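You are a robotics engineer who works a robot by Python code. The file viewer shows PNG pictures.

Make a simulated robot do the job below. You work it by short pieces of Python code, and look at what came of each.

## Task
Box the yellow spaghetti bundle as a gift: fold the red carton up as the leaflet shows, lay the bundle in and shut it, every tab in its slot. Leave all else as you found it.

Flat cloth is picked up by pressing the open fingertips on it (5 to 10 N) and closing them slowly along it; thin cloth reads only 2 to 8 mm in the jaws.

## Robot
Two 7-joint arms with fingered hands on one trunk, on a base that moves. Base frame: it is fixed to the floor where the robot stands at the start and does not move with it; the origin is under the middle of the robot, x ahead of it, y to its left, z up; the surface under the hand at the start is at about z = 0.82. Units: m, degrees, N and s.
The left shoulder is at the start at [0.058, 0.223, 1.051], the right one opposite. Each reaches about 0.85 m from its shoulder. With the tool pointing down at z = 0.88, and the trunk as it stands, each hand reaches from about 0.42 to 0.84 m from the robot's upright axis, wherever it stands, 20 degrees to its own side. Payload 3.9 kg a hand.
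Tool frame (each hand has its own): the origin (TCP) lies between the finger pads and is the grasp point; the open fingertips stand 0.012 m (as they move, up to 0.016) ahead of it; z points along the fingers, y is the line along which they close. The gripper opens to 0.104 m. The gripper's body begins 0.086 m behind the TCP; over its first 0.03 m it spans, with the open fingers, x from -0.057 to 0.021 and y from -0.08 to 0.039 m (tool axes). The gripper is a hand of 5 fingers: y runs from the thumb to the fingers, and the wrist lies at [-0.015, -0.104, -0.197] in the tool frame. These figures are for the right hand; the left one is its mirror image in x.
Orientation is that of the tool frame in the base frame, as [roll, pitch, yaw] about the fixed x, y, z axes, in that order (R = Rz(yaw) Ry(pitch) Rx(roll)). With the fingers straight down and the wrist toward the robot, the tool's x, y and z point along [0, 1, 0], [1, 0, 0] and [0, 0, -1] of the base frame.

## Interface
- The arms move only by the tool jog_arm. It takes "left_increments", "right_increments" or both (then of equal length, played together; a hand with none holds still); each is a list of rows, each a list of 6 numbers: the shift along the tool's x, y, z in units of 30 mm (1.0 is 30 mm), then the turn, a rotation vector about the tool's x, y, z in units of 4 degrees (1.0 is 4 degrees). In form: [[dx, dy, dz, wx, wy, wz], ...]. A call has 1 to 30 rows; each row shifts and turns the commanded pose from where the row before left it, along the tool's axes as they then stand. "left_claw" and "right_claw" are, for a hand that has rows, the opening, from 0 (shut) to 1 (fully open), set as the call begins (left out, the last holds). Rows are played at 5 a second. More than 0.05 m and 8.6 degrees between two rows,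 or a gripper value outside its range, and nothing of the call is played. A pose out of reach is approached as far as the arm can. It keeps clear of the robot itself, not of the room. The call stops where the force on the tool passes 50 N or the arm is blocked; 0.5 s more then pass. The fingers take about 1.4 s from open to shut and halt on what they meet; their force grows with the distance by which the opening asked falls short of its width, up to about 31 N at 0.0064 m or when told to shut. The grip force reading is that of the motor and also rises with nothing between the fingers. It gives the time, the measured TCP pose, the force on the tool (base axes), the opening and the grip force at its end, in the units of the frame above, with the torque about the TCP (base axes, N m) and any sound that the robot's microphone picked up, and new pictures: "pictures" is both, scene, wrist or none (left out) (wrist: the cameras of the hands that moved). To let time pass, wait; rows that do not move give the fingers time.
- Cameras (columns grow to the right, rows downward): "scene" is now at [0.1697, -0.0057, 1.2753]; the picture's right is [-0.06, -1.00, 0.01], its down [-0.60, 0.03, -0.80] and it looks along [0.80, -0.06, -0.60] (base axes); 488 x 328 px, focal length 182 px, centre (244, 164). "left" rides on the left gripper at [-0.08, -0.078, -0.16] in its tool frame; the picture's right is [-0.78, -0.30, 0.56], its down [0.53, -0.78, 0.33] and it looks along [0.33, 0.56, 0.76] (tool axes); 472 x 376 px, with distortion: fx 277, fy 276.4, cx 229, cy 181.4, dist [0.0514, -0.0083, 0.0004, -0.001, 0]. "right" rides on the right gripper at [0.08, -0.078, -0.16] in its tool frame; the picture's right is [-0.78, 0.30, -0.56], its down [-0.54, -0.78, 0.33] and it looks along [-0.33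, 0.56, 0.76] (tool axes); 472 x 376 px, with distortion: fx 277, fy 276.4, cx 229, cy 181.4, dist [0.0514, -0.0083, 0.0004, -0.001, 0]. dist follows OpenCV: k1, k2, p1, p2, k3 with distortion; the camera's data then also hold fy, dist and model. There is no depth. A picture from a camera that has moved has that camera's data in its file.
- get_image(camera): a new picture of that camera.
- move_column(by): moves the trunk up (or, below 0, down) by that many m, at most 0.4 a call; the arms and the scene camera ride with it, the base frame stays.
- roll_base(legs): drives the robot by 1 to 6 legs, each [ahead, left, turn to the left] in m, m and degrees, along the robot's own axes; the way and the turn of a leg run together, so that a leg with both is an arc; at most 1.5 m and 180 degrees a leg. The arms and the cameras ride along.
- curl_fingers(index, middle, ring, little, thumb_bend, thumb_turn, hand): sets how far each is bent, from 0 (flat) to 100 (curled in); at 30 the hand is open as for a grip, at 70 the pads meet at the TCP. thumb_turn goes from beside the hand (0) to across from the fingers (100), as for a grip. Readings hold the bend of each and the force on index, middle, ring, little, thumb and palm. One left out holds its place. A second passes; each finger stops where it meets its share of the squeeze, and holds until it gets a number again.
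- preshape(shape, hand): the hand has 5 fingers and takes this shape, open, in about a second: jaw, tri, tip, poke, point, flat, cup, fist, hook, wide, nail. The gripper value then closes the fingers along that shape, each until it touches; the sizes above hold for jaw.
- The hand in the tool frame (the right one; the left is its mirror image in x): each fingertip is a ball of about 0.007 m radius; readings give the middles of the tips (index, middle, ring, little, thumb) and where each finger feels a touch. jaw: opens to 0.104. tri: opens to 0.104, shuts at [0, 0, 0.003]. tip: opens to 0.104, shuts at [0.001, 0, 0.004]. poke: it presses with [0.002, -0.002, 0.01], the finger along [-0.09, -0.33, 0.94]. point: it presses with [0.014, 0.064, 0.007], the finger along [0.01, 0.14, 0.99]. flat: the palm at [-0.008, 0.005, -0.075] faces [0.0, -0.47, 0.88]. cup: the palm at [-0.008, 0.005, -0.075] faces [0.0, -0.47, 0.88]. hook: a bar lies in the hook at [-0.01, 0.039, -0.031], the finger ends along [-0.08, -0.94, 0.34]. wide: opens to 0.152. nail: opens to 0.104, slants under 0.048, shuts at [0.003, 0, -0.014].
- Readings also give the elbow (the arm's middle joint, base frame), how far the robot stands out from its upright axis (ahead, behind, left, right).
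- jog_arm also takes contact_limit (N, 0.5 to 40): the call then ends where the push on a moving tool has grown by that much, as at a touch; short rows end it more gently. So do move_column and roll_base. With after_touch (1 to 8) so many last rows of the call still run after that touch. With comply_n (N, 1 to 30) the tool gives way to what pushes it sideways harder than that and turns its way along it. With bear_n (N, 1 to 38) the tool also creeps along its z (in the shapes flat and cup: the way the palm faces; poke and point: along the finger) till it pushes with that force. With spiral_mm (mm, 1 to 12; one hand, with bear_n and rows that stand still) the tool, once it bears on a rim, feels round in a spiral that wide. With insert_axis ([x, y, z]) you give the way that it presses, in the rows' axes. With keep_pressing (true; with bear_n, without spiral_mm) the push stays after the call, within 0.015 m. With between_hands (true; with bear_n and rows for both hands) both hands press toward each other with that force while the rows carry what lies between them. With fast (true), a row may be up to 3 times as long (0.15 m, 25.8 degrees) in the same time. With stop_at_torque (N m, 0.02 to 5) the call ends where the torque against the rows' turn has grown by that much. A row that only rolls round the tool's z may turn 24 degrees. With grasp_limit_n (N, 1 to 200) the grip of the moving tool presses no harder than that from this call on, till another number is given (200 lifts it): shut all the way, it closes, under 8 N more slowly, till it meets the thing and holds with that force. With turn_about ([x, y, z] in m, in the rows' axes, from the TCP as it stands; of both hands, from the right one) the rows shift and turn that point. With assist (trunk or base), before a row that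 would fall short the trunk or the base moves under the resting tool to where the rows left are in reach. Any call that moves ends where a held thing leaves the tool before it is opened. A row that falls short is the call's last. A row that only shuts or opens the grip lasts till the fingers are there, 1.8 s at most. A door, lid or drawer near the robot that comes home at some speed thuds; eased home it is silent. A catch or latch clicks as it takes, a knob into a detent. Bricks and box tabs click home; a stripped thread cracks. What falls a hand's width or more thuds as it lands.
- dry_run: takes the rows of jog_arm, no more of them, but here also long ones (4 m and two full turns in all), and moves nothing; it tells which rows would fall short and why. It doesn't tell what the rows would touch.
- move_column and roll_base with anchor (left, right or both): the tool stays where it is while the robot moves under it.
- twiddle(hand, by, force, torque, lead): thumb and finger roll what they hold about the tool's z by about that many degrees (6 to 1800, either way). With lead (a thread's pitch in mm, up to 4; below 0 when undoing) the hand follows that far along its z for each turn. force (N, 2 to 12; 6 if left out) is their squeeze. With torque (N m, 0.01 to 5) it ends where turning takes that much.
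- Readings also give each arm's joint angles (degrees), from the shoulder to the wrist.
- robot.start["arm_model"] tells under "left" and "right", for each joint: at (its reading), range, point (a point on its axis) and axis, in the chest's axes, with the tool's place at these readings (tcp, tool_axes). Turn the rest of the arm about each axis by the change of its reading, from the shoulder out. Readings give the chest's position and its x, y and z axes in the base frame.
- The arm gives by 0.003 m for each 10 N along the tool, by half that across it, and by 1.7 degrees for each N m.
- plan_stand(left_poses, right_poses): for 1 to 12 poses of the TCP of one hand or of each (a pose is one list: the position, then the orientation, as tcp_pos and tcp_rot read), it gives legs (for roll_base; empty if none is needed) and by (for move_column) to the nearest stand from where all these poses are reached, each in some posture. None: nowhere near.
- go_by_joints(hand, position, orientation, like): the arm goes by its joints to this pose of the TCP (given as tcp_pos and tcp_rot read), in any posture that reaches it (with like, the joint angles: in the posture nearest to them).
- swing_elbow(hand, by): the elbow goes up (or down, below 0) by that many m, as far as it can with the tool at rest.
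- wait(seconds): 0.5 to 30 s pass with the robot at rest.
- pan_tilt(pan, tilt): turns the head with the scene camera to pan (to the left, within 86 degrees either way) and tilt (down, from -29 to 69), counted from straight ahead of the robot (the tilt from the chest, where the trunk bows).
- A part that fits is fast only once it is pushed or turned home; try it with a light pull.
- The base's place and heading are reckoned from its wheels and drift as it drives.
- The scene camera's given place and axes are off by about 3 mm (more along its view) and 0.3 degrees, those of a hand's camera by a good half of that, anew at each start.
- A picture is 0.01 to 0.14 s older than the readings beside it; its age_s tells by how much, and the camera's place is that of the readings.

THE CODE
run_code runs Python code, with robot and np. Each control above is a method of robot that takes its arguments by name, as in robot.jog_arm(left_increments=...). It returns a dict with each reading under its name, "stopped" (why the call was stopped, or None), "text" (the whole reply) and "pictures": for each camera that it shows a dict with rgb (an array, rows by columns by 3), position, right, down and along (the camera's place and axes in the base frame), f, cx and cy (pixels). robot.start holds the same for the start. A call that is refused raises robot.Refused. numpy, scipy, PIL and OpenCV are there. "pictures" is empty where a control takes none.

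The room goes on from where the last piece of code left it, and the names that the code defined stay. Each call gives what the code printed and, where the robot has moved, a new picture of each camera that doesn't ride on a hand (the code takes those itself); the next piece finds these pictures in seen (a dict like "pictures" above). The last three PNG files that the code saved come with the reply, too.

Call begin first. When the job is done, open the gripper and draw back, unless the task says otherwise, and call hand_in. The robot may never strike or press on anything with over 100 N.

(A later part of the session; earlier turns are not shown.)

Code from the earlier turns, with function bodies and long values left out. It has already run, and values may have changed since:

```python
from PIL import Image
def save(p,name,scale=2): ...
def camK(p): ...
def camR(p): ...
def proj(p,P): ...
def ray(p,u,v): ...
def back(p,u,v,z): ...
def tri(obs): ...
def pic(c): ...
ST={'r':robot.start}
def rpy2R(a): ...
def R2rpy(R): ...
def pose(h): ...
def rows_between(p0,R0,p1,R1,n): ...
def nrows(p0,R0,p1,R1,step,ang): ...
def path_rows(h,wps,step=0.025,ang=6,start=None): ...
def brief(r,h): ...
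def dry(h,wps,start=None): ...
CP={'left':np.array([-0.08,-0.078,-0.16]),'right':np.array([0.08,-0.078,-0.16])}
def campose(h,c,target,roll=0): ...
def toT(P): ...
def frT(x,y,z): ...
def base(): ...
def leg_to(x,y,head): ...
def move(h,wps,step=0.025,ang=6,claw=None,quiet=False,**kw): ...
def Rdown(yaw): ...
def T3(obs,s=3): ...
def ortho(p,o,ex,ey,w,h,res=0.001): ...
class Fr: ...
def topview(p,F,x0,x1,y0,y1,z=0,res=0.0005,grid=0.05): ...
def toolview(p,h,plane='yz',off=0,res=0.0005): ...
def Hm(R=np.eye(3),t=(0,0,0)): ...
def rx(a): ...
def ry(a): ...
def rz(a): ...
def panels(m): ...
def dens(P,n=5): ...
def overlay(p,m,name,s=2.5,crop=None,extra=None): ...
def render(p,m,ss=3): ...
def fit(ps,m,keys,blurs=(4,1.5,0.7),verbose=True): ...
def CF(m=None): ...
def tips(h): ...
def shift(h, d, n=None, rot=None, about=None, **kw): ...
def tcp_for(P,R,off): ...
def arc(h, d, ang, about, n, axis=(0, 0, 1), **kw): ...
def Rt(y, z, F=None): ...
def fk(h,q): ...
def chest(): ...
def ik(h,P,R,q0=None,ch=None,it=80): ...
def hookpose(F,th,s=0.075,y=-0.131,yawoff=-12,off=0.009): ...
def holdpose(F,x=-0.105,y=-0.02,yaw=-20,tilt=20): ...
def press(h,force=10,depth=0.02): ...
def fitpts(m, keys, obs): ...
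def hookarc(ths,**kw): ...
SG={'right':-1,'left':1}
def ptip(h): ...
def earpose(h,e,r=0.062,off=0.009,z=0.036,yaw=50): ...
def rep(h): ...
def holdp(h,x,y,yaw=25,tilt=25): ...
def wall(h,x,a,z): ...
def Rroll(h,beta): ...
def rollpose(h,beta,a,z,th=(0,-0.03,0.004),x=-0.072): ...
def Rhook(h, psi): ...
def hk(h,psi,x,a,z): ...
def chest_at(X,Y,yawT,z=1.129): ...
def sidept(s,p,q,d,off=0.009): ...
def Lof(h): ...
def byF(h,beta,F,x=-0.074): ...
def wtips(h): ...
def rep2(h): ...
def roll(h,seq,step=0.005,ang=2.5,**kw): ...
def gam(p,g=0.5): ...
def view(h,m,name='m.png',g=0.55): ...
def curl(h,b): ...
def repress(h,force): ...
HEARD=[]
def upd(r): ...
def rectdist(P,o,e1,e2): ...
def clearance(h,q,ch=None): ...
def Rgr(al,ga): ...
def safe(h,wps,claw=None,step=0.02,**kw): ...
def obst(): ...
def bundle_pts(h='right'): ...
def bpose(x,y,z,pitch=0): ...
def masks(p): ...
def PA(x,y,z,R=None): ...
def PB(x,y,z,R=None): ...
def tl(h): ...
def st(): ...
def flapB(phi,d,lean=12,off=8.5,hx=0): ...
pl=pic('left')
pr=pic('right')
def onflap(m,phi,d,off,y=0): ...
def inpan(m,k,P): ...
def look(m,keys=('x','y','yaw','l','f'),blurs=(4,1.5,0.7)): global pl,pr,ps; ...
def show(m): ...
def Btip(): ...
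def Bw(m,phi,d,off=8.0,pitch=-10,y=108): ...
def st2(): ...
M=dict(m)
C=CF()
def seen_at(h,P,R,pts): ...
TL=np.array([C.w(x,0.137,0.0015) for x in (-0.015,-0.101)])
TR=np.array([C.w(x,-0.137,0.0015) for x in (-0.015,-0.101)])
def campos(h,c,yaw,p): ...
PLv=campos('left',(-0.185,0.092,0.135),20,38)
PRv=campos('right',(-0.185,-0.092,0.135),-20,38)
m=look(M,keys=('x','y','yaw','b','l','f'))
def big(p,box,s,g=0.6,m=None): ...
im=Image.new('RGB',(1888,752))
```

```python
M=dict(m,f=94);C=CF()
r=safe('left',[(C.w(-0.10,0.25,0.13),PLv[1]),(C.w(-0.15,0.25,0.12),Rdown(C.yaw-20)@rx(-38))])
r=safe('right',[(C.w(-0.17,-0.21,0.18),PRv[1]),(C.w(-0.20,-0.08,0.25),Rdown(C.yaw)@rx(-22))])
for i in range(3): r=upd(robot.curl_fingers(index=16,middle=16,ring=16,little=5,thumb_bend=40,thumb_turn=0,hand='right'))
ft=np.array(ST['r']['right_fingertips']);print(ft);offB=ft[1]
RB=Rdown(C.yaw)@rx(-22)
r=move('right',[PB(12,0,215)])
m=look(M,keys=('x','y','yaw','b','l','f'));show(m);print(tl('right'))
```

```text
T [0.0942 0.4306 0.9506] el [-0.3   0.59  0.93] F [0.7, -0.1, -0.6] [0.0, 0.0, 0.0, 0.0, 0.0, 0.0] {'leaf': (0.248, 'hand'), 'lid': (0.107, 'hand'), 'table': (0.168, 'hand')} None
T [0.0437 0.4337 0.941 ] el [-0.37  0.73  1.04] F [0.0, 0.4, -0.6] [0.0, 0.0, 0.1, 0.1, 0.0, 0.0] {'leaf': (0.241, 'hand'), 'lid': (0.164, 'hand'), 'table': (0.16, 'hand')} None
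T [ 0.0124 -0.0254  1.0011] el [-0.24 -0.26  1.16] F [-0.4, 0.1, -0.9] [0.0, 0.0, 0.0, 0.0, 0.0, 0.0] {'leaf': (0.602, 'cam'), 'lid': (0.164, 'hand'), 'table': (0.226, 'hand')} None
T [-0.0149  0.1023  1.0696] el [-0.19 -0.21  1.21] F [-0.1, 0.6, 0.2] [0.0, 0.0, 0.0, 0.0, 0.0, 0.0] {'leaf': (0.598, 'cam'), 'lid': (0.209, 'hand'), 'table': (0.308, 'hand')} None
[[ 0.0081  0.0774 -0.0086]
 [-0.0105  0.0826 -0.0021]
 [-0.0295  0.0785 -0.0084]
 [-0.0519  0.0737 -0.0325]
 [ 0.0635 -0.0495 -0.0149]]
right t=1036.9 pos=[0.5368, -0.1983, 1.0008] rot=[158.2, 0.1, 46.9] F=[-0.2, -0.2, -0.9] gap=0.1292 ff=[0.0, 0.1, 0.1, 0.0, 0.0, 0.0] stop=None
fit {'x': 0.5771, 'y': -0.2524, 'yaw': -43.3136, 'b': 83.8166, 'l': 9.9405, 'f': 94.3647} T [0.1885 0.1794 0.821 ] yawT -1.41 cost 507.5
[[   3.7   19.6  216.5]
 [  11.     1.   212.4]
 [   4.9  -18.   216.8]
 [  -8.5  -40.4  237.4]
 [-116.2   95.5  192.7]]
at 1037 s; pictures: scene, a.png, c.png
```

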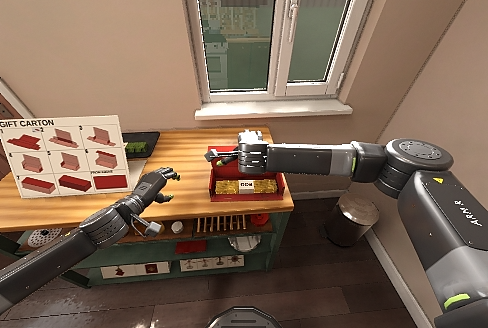

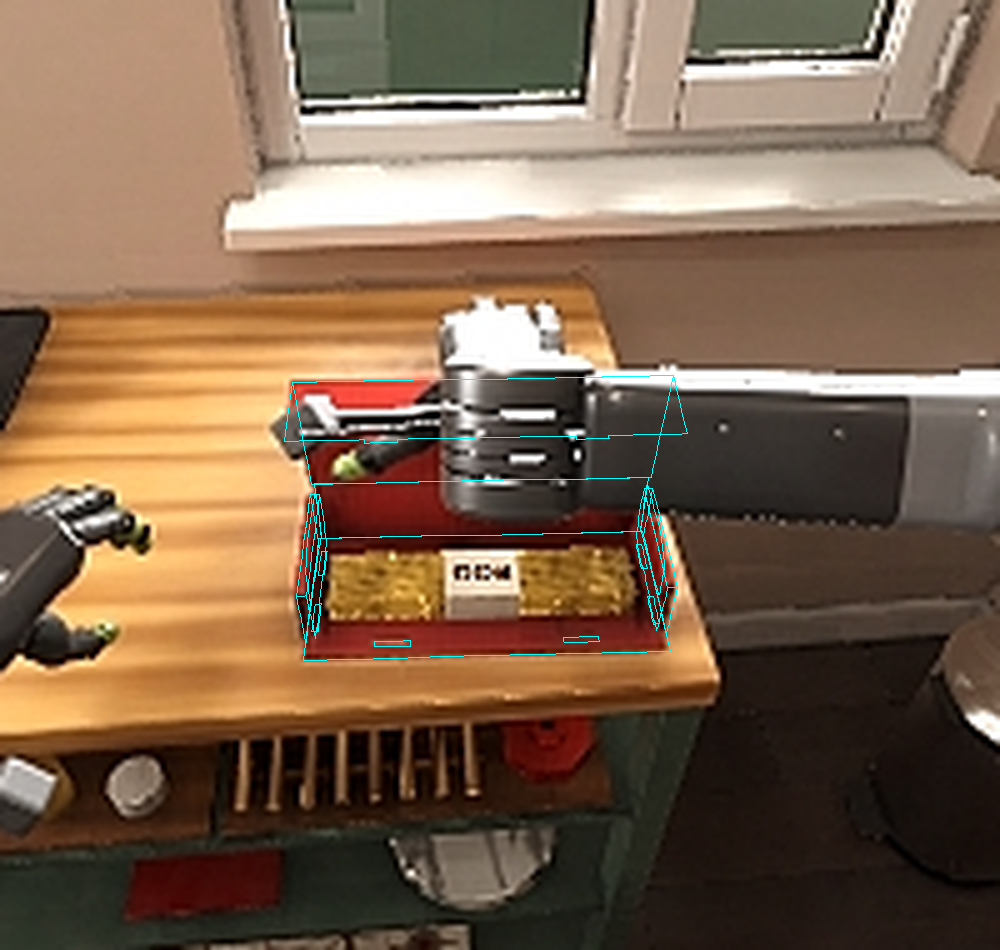

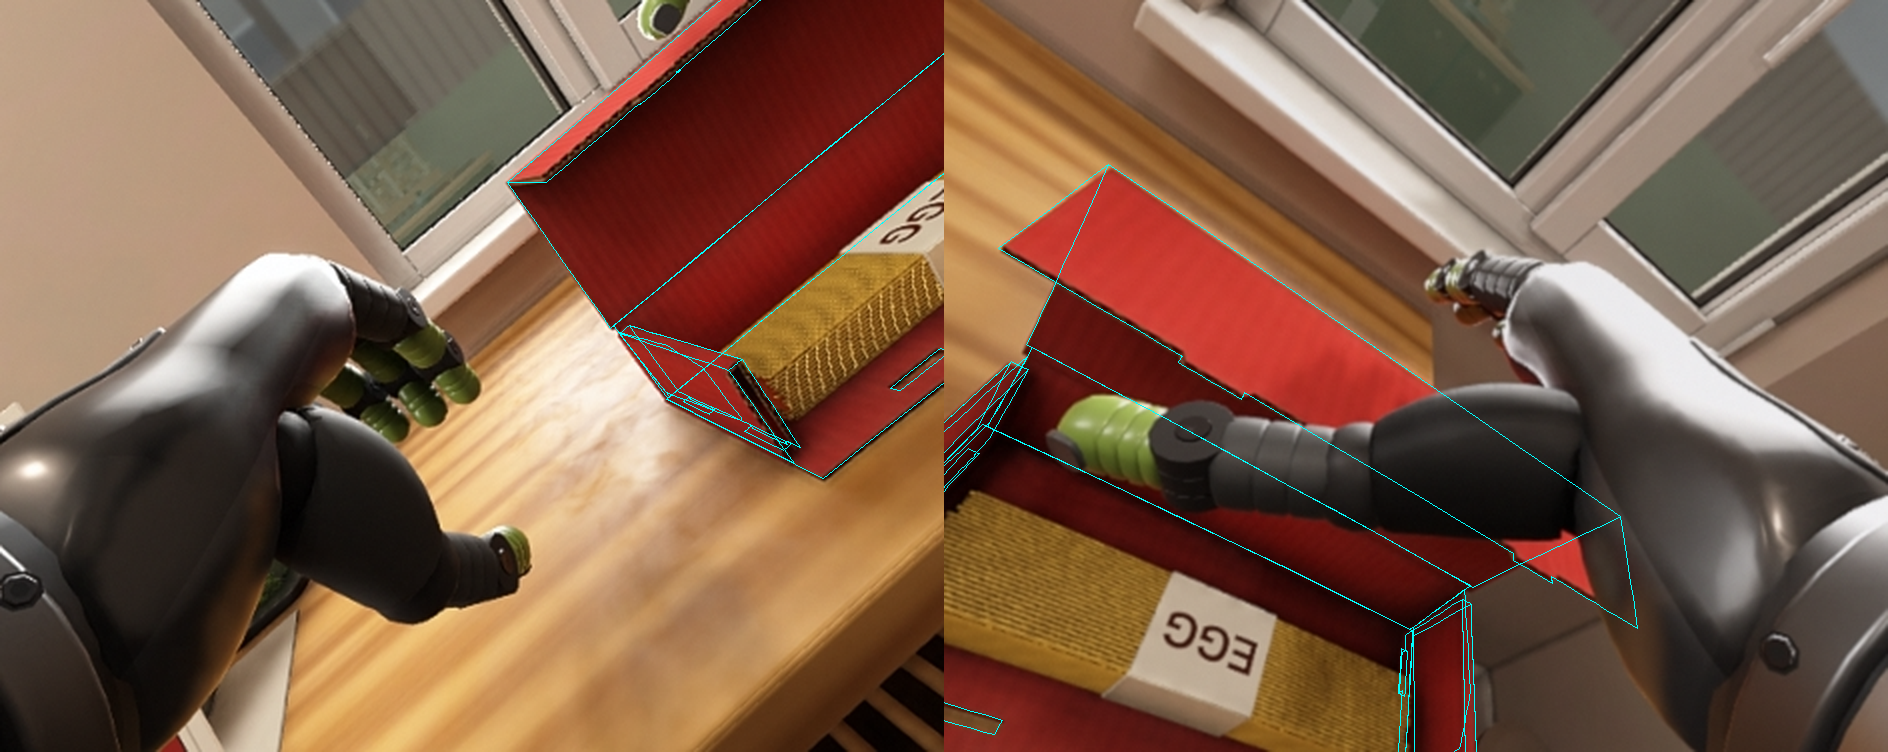

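```python
for i in range(6):
    r=upd(robot.curl_fingers(thumb_bend=40,thumb_turn=0,hand='right'))
    if r['right_bend'][5]<14: break
ft=np.array(ST['r']['right_fingertips']);print(r['right_bend'],ft);offB=ft[1]
M=dict(m);C=CF()
cor=C.l((panels(M)['lid'][1]@np.array([115.5,0,-1.5,1]))[:3]/1000)*1000;print('corner',cor)
r=move('right',[PB(cor[0]+20,0,cor[2]+14)],step=0.01)
r=shift('right',[0,0,-0.024],n=12,contact_limit=3)
def st3():
    r=upd(robot.wait(seconds=0.5))
    print('B',tl('right')[1],(np.array(r['right_mean force'])@C.R).round(1),r['right_finger forces'],[None if t is None else (C.l(pose('right')[0]+pose('right')[1]@np.array(t))*1000).round().tolist() for t in r['right_touch']])
st3()
m=look(M,keys=('x','y','yaw','b','l','f'));show(m)
```

```text
[17.0, 16.0, 16.0, 3.0, 34.0, 11.0] [[ 0.0081  0.0774 -0.0086]
 [-0.0105  0.0826 -0.0021]
 [-0.0295  0.0785 -0.0084]
 [-0.0519  0.0737 -0.0325]
 [ 0.1059 -0.016  -0.078 ]]
corner [  0.4987   0.     175.9952]
right t=1041.4 pos=[0.5444, -0.2083, 0.9783] rot=[158.2, 0.1, 46.9] F=[-0.1, 0.8, -0.1] gap=0.1376 ff=[0.0, 0.0, 0.0, 0.1, 0.0, 0.0] stop=None
right t=1044.4 pos=[0.5439, -0.2077, 0.9554] rot=[158.2, 0.1, 46.9] F=[-0.4, -0.1, 0.4] gap=0.1376 ff=[0.1, 0.0, 0.0, 0.0, 0.0, 0.0] stop=None
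Traceback (most recent call last):
  File "code139", line 12, in <module>
    st3()
    ~~~^^
  File "code139", line 11, in st3
    print('B',tl('right')[1],(np.array(r['right_mean force'])@C.R).round(1),r['right_finger forces'],[None if t is None else (C.l(pose('right')[0]+pose('right')[1]@np.array(t))*1000).round().tolist() for t in r['right_touch']])
                                                                                                                                                                                                                 ~^^^^^^^^^^^^^^^
KeyError: 'right_touch'
at 1045 s; pictures: scene
```

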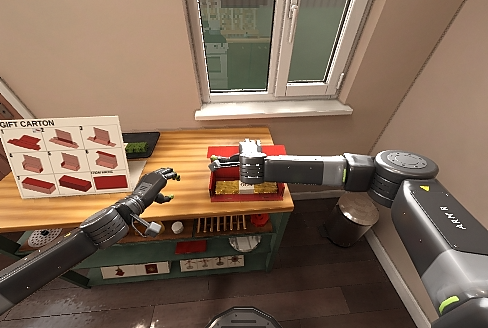

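```python
def st3():
    r=upd(robot.wait(seconds=0.5))
    print('B',tl('right')[1],(np.array(r['right_mean force'])@C.R).round(1),r['right_finger forces'],[None if t is None else (C.l(pose('right')[0]+pose('right')[1]@np.array(t))*1000).round().tolist() for t in r.get('right_touch',[])])
    return np.array(r['right_mean force'])@C.R
st3()
m=look(M,keys=('x','y','yaw','b','l','f'));show(m)
```

```text
B [ 21.1  -0.6 167. ] [0.1 0.4 0.4] [0.2, 0.0, 0.1, 0.0, 0.1, 0.0] []
fit {'x': 0.5767, 'y': -0.253, 'yaw': -43.708, 'b': 84.117, 'l': 9.526, 'f': 94.5413} T [0.1886 0.1786 0.821 ] yawT -1.81 cost 518.8
at 1045 s; pictures: scene, a.png, c.png
```

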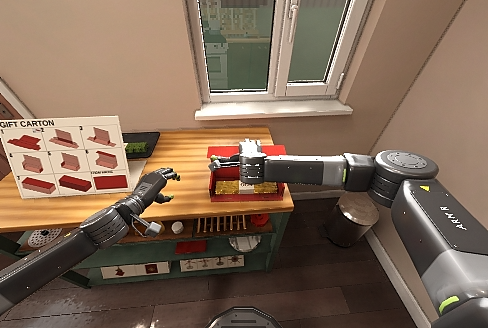

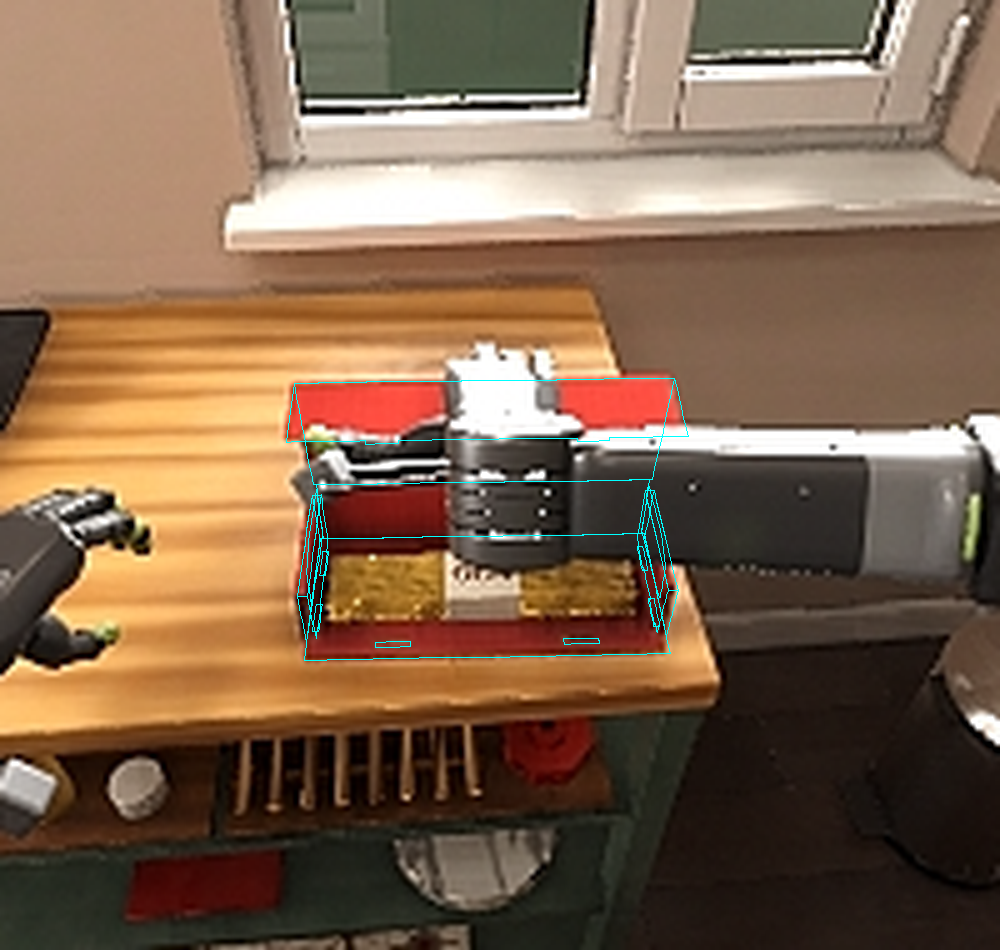

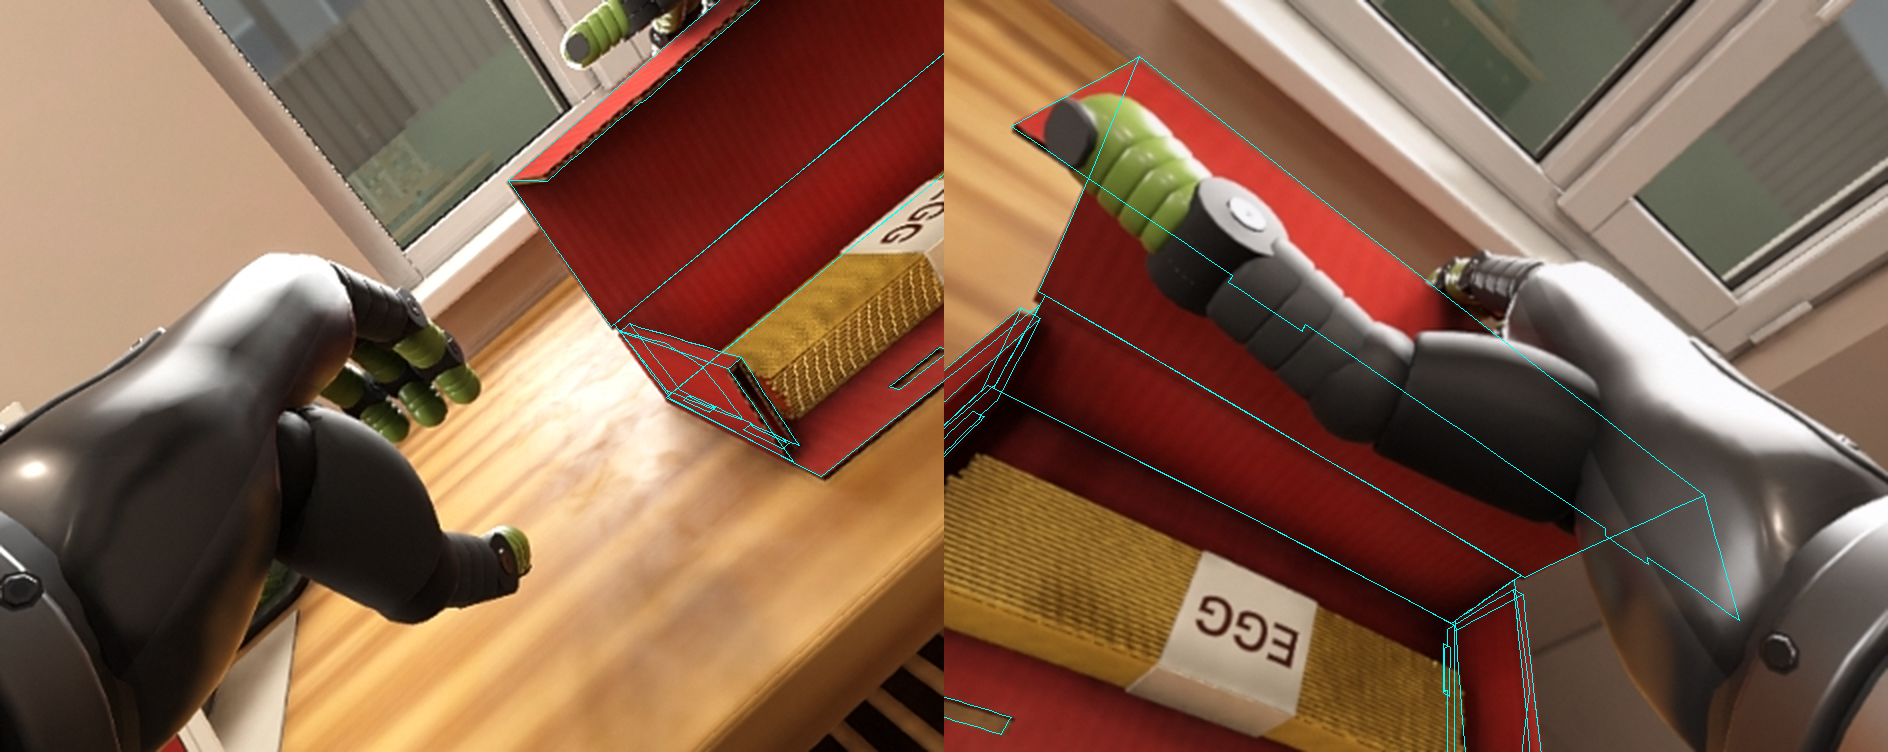

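```python
M=dict(m);C=CF()
RB=Rdown(C.yaw)@rx(-34)
r=move('right',[PB(21,0,176)],step=0.01,quiet=True);st3()
r=shift('right',[0,0,-0.014],n=7,contact_limit=3);st3()
def corner(lam,hx=3):
    a=np.radians(lam);return np.array([hx-115.5*np.sin(a)+1.5*np.cos(a),61+115.5*np.cos(a)+1.5*np.sin(a)])
t0=tl('right')[1];rel=t0[[0,2]]-corner(4,6);print('rel',rel)
dz=-2.5
for lam in (10,17,24):
    p=corner(lam,4)+rel+[0,dz]
    r=move('right',[PB(p[0],0,p[1])],step=0.005,quiet=True);F=st3()
    if F[2]<4.5: dz-=2
    if F[2]>9: dz+=1.5
m=look(dict(M,b=88,l=26),keys=('x','y','yaw','b','l','f'));show(m)
```

```text
B [ 20.3   0.8 177. ] [-0.1 -0.  -0.2] [0.0, 0.0, 0.0, 0.0, 0.0, 0.0] []
right t=1048.5 pos=[0.5506, -0.2133, 0.9467] rot=[145.3, -0.1, 46.2] F=[-0.1, -0.4, 6.5] gap=0.1377 ff=[5.7, 0.0, 0.1, 0.0, 0.1, 0.0] stop=stopped in row 6 (right hand): the force on the tool changed by as much as was asked; the commanded pose now lies on the row's line, as far along as the tool got
B [ 20.6  -1.2 169.3] [-0.  -0.1  2.8] [0.9, 0.0, 0.1, 0.0, 0.0, 0.0] [[-7.0, 20.0, 174.0], None, None, None, None]
rel [21.1605 -7.0233]
B [  7.4   0.8 166.5] [0.6 0.2 1.7] [1.6, 0.1, 0.0, 0.0, 0.0, 0.1] [[-18.0, 20.0, 173.0], None, None, None, None]
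B [ -8.7   0.4 162.2] [0.5 0.2 3.9] [2.6, 0.0, 0.9, 0.1, 0.0, 0.1] [[-34.0, 19.0, 171.0], None, [-32.0, -19.0, 170.0], None, None]
B [-21.4   0.4 158.4] [-0.4  0.2  7.2] [1.9, 0.0, 5.1, 0.1, 0.0, 0.0] [[-47.0, 20.0, 165.0], None, [-46.0, -19.0, 165.0], None, None]
fit {'x': 0.5777, 'y': -0.253, 'yaw': -43.4829, 'b': 87.5339, 'l': 27.683, 'f': 93.5286} T [0.1894 0.1794 0.821 ] yawT -1.58 cost 432.2
at 1054 s; pictures: scene, a.png, c.png
```

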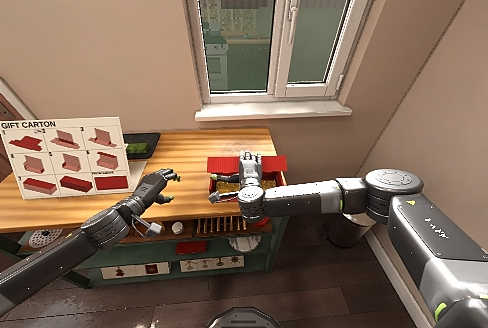

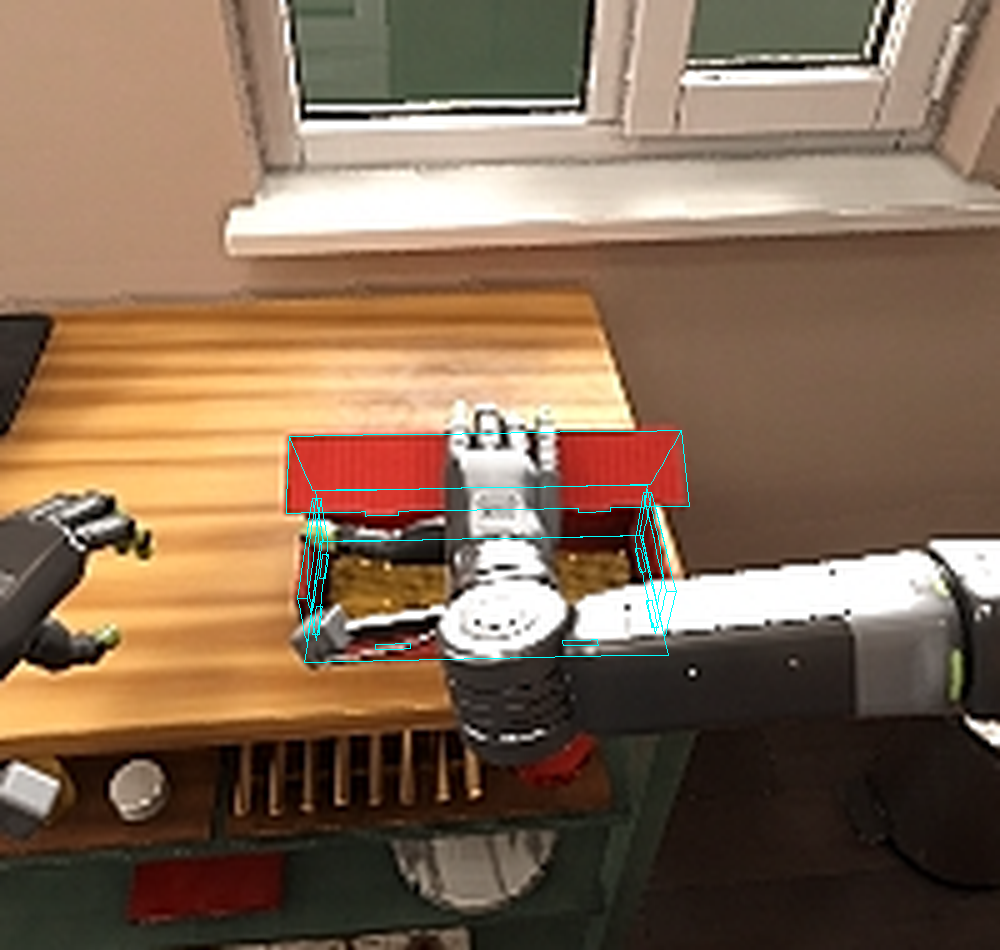

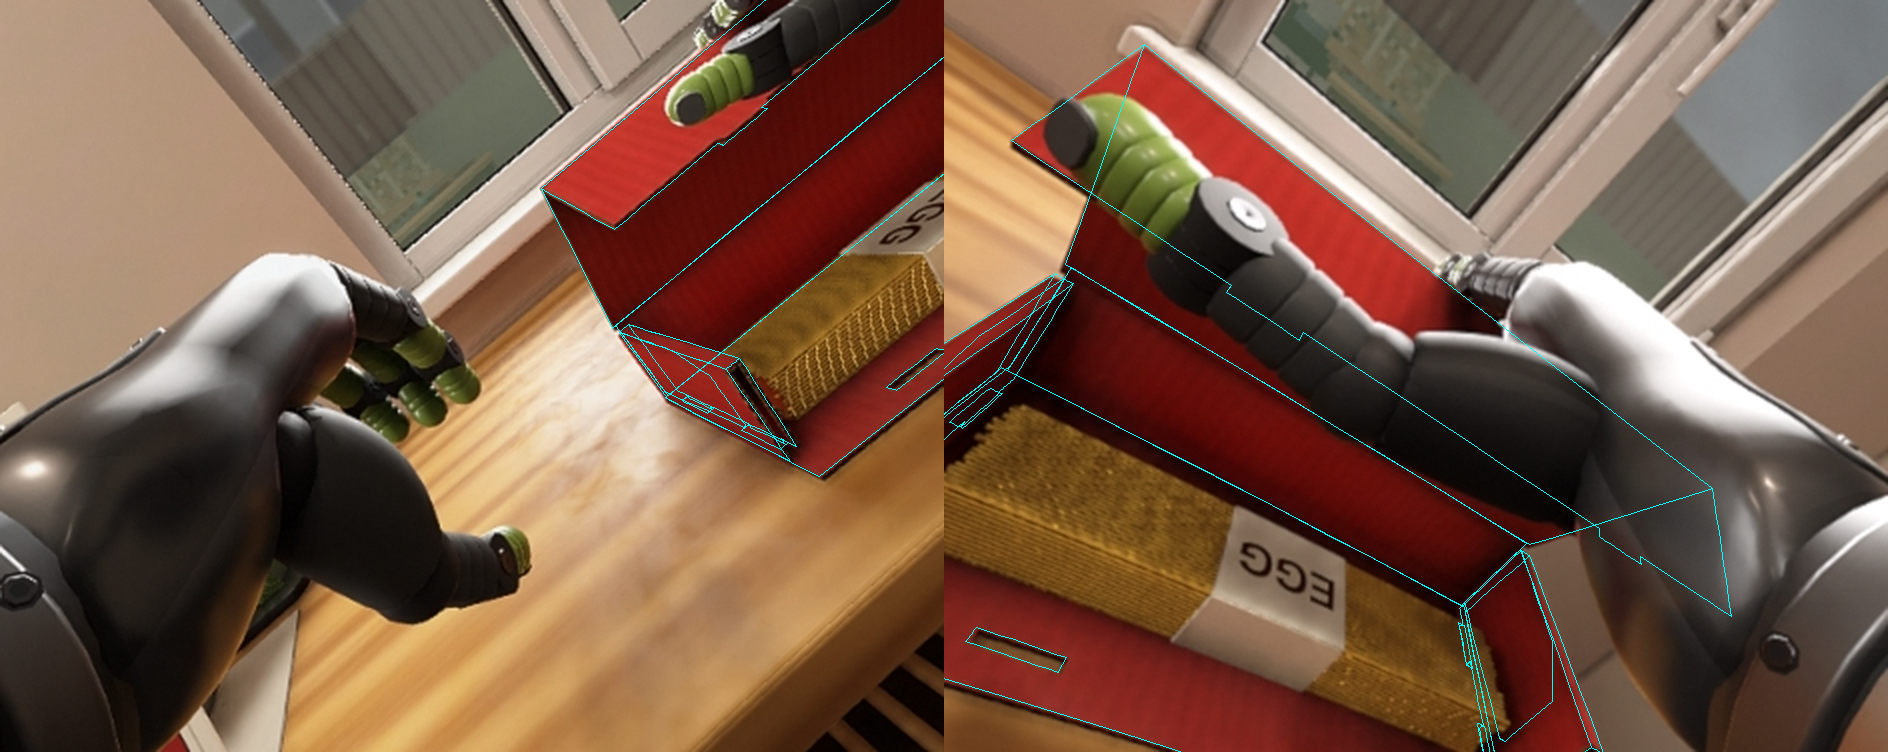

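```python
def tipfor(lam,hx=1.5):
    a=np.radians(lam)
    if lam<=54: return corner(lam,hx)+np.array([23.5,-7.9])
    return np.array([hx-93*np.sin(a)+8.5*np.cos(a),61+93*np.cos(a)+8.5*np.sin(a)])
dx=0
for lam in (33,41,49,57,65,72):
    p=tipfor(lam)+[dx,-2]
    r=move('right',[PB(p[0],0,p[1])],step=0.005,quiet=True);F=st3()
    if F[0]>1.5: dx+=2
    if F[0]<-1.5: dx-=2
m=look(dict(m,b=89,l=72),keys=('x','y','yaw','b','l','f'));show(m)
```

```text
B [-36.6   0.5 146.7] [-1.   0.   6.4] [4.6, 0.1, 0.1, 0.0, 0.0, 0.0] [[-66.0, 20.0, 157.0], None, None, None, None]
B [-48.8   0.2 137. ] [0.1 0.3 3.9] [3.6, 0.0, 0.1, 0.0, 0.0, 0.1] [[-78.0, 20.0, 148.0], None, None, None, None]
B [-61.4  -1.1 127.6] [1.3 0.8 2.4] [2.8, 0.0, 0.0, 0.0, 0.1, 0.0] [[-90.0, 19.0, 136.0], None, None, None, None]
B [-70.7  -0.7 116.4] [ 2.1 -0.7  1.8] [2.1, 0.0, 0.2, 0.0, 0.0, 0.0] [[-100.0, 19.0, 125.0], None, None, None, None]
B [-77.8   0.4 105.3] [ 2.3 -0.6  2.9] [0.9, 1.7, 0.6, 0.0, 0.0, 0.1] [[-106.0, 20.0, 113.0], [-79.0, 0.0, 100.0], [-87.0, -16.0, 104.0], None, None]
B [-79.9  -0.3  97.6] [1.1 0.3 2.7] [0.1, 3.2, 0.2, 0.0, 0.0, 0.0] [None, [-83.0, -1.0, 93.0], None, None, None]
fit {'x': 0.5797, 'y': -0.2526, 'yaw': -42.6859, 'b': 89.9028, 'l': 70.611, 'f': 97.0096} T [0.1906 0.181  0.821 ] yawT -0.79 cost 792.6
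at 1065 s; pictures: scene, a.png, c.png
```

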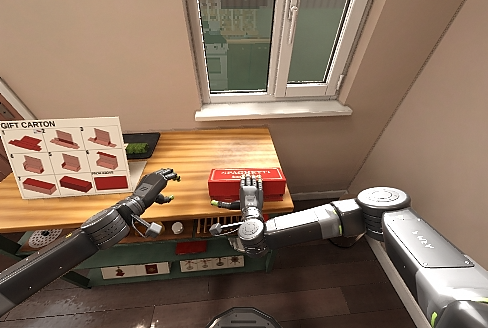

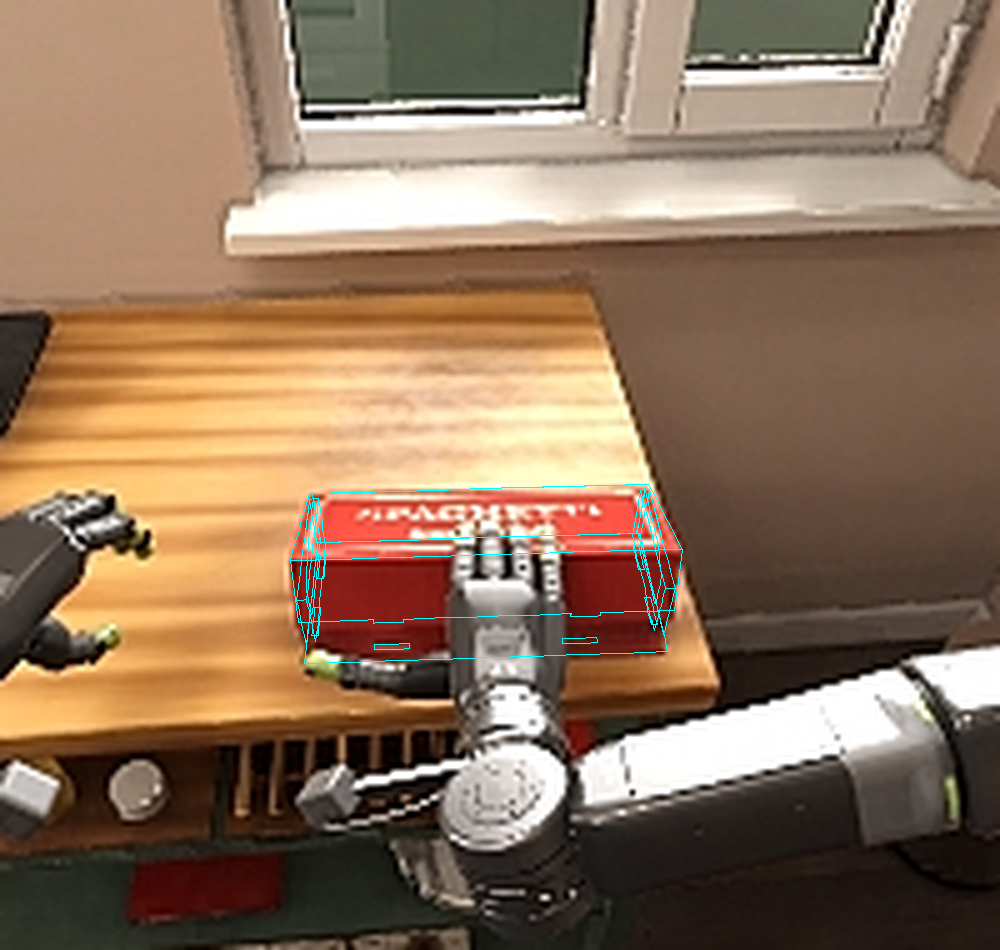

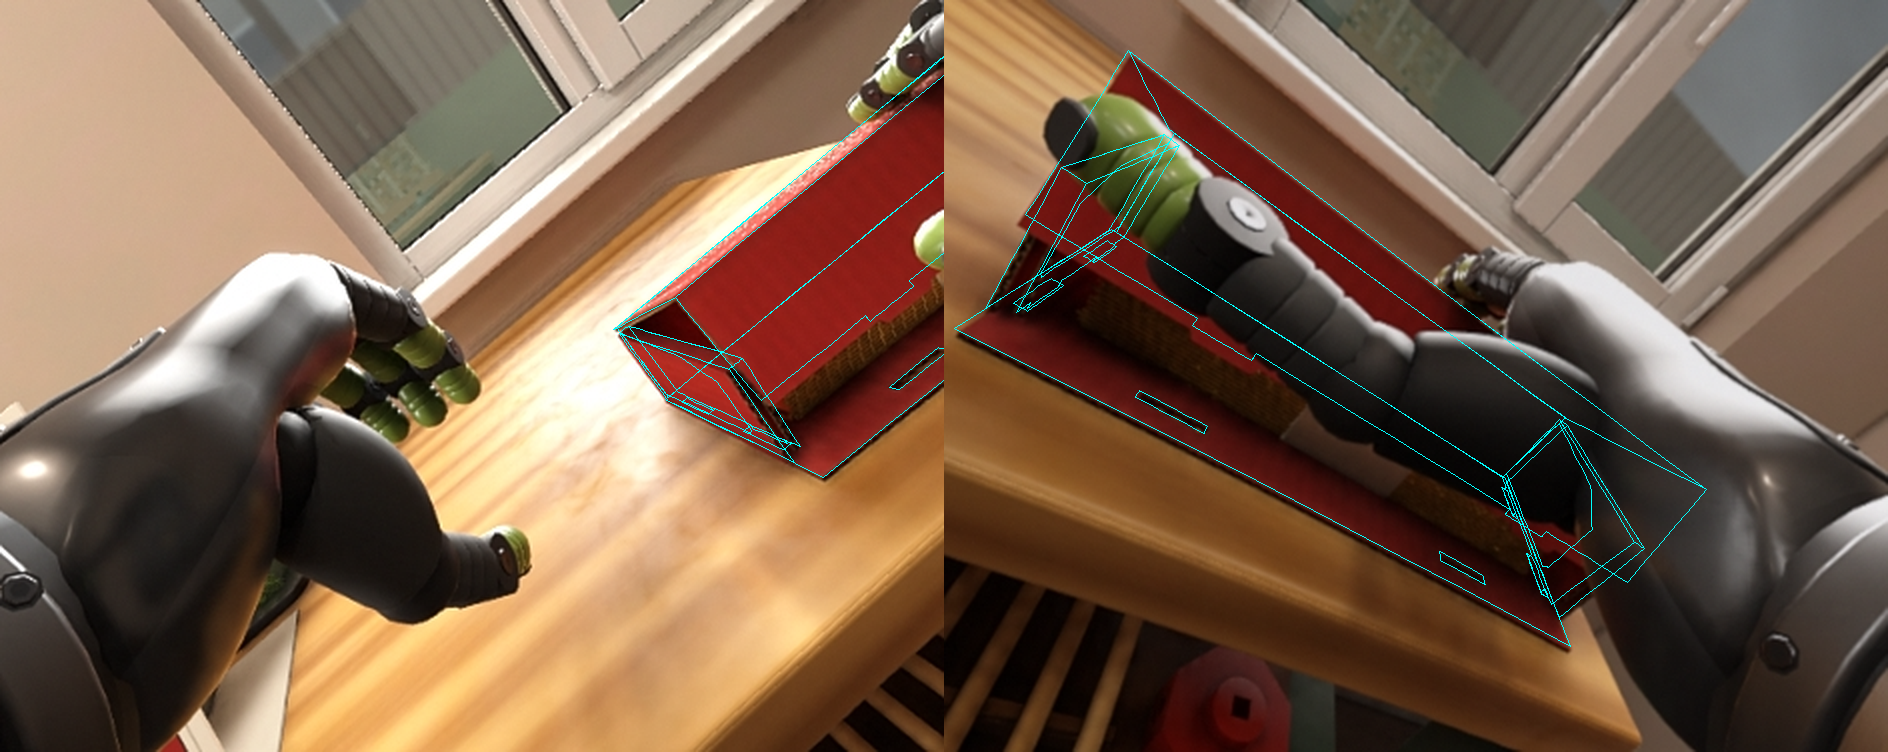

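```python
for lam in (78,84):
    p=tipfor(lam)+[dx,-2]
    r=move('right',[PB(p[0],0,p[1])],step=0.004,quiet=True);F=st3()
    if F[0]>1.5: dx+=1.5
    if F[0]<-1.5: dx-=1.5
m=look(dict(m,b=89.5,l=83,f=94),keys=('x','y','yaw','b','l','f'));show(m)
big(pr,(0,100,340,340),4.5).save('b.png')
print(C.l(np.array([(panels(m)['flap'][1]@np.array([61,y,0,1]))[:3]/1000 for y in (75,-75)]))*1000, inpan(m,'base',np.array([(panels(m)['flap'][1]@np.array([61,y,0,1]))[:3]/1000 for y in (75,-75)])))
```

```text
B [-84.3   0.2  85.3] [ 1.  -0.6  3.2] [0.1, 3.0, 0.5, 0.0, 0.1, 0.0] [None, [-85.0, -0.0, 80.0], [-93.0, -19.0, 81.0], None, None]
B [-84.8   0.8  77.7] [0.4 0.9 2.8] [0.3, 1.8, 0.0, 0.0, 0.0, 0.0] [None, [-85.0, 0.0, 73.0], None, None, None]
fit {'x': 0.5808, 'y': -0.2519, 'yaw': -42.7542, 'b': 98.4144, 'l': 73.3195, 'f': 158.0518} T [0.1909 0.1822 0.821 ] yawT -0.85 cost 1072.8
[[-68.0728  77.5008  46.0358]
 [-65.5758 -72.4784  46.0358]] [[-69.0288  75.      46.0358]
 [-69.0288 -75.      46.0358]]
at 1068 s; pictures: scene, a.png, c.png, b.png
```

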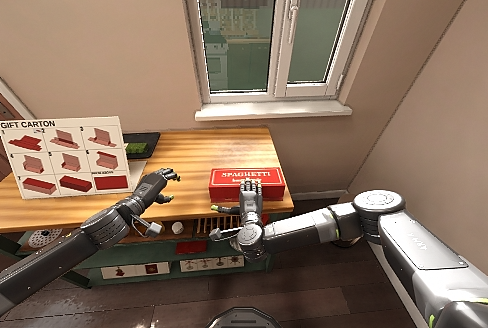

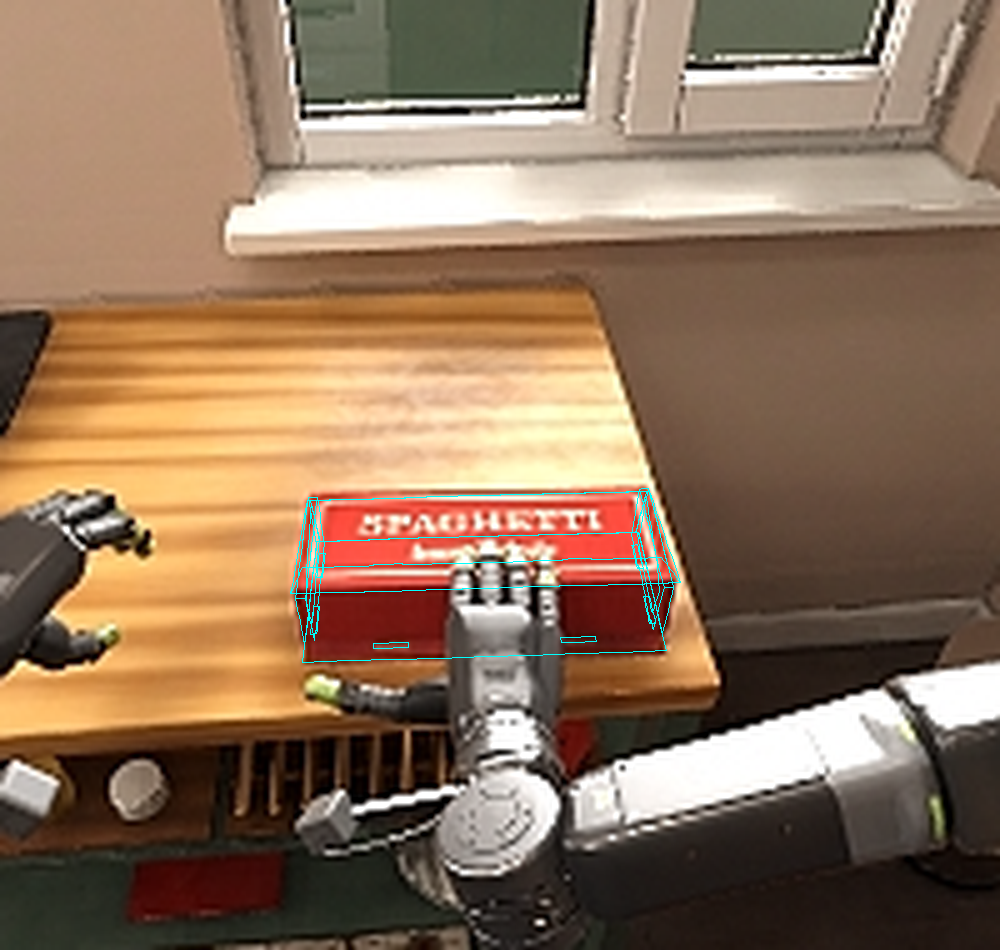

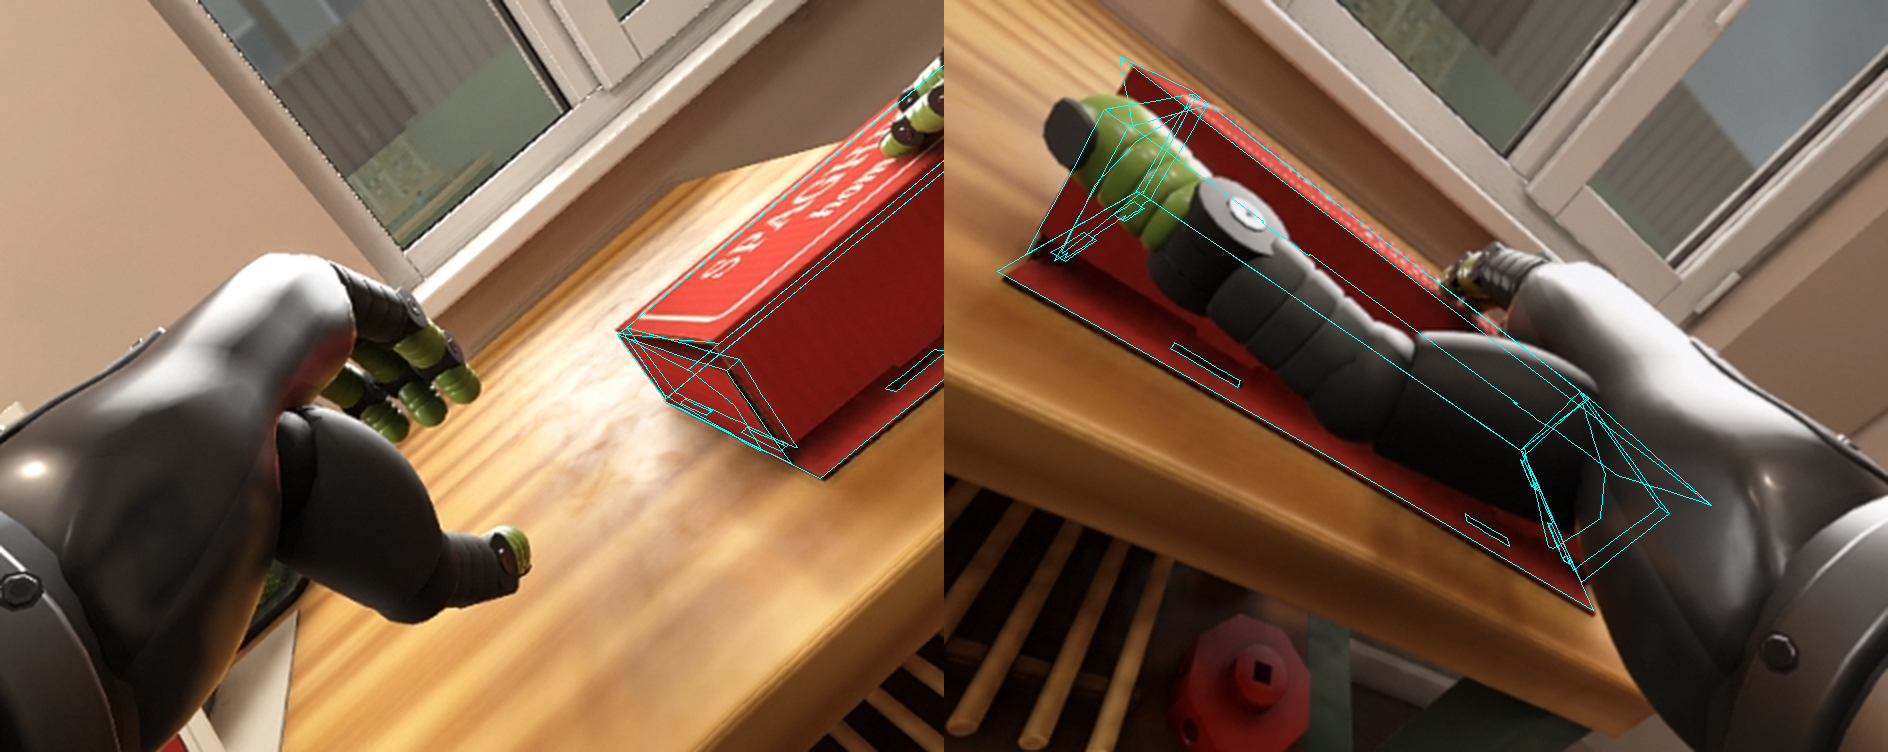

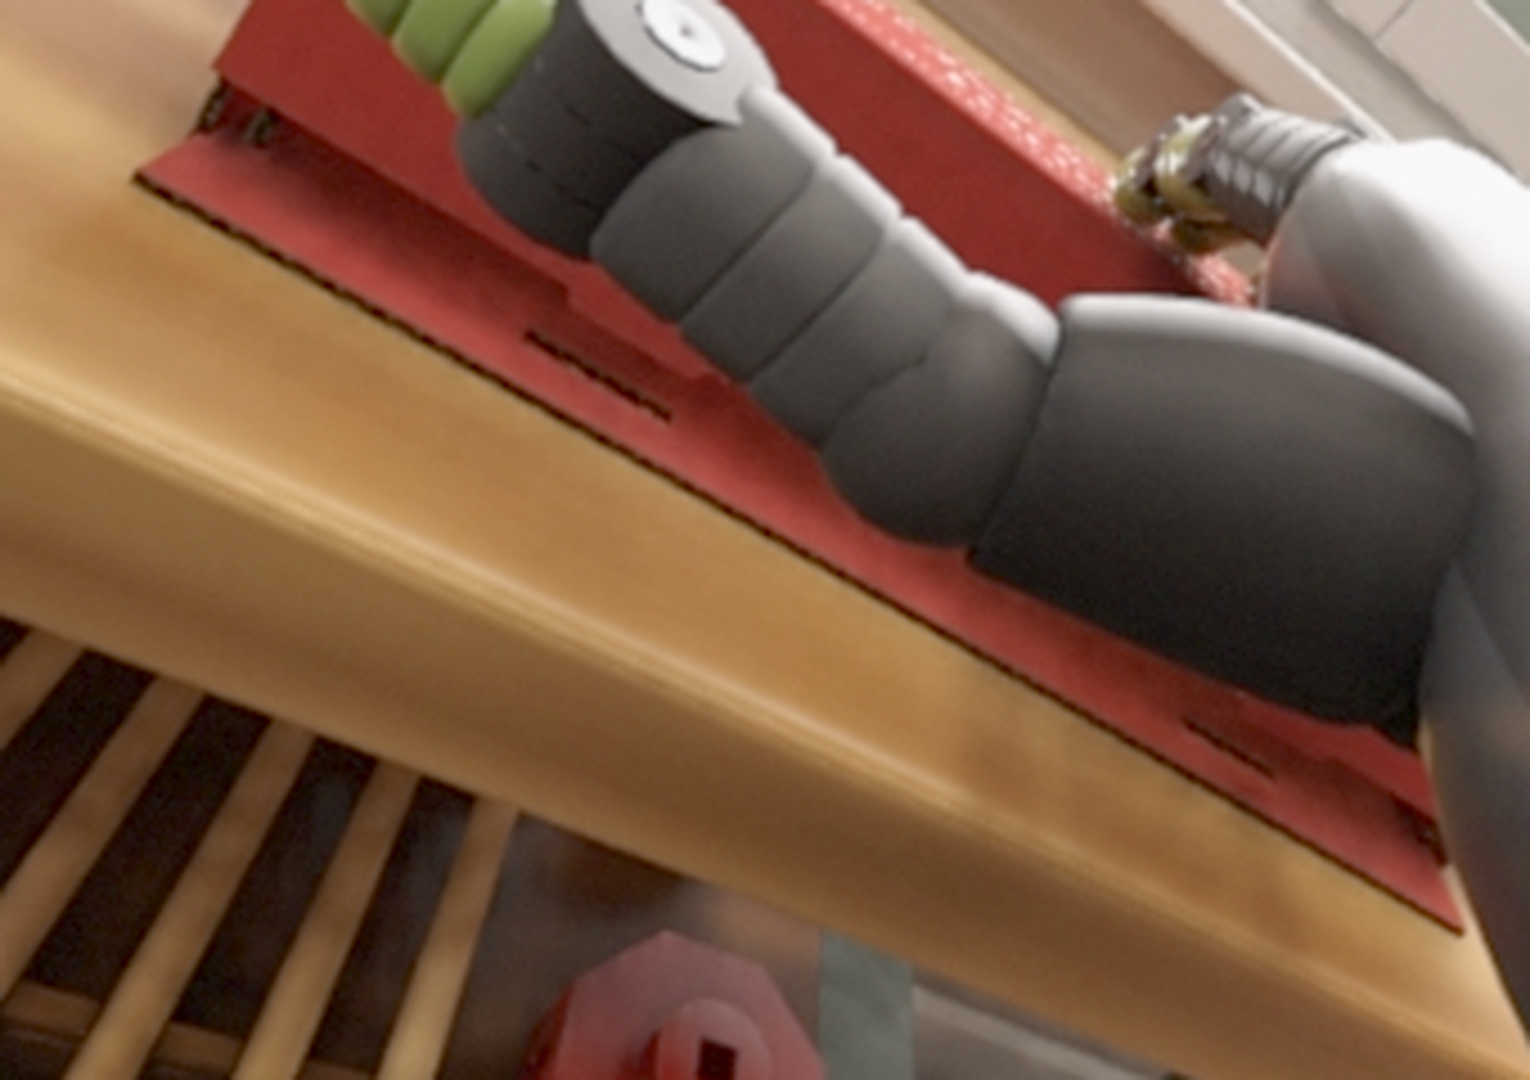

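```python
m=dict(m,b=89.5,l=85,f=93)
n0=len(HEARD)
for i in range(8):
    r=shift('right',[0,0,-0.002],n=1,hold=1);F=st3()
    if F[2]>8 or len(HEARD)>n0: break
ps=pic('scene');pl=pic('left');pr=pic('right')
big(pr,(0,80,340,320),4.5).save('b.png');big(pl,(290,60,472,260),6).save('a.png')
```

```text
right t=1069.3 pos=[0.473, -0.1388, 0.8451] rot=[146.1, 0.2, 46.3] F=[1.9, -0.9, 2.2] gap=0.1399 ff=[0.1, 2.3, 0.1, 0.0, 0.0, 0.0] stop=None
B [-85.7   0.7  75.7] [0.3 0.3 1.3] [0.1, 1.1, 1.1, 0.1, 0.1, 0.1] [None, [-86.0, 1.0, 69.0], [-94.0, -20.0, 70.0], None, None]
right t=1070.9 pos=[0.4719, -0.1384, 0.8432] rot=[146.2, 0.1, 46.4] F=[0.6, 1.0, 2.0] gap=0.1398 ff=[0.8, 0.8, 0.5, 0.0, 0.0, 0.0] stop=None
HEARD click, click
B [-86.1  -0.3  69. ] [-0.5  0.   2.6] [0.0, 3.1, 0.0, 0.0, 0.1, 0.0] [None, [-86.0, -0.0, 64.0], None, None, None]
at 1071 s; pictures: scene, b.png, a.png
```

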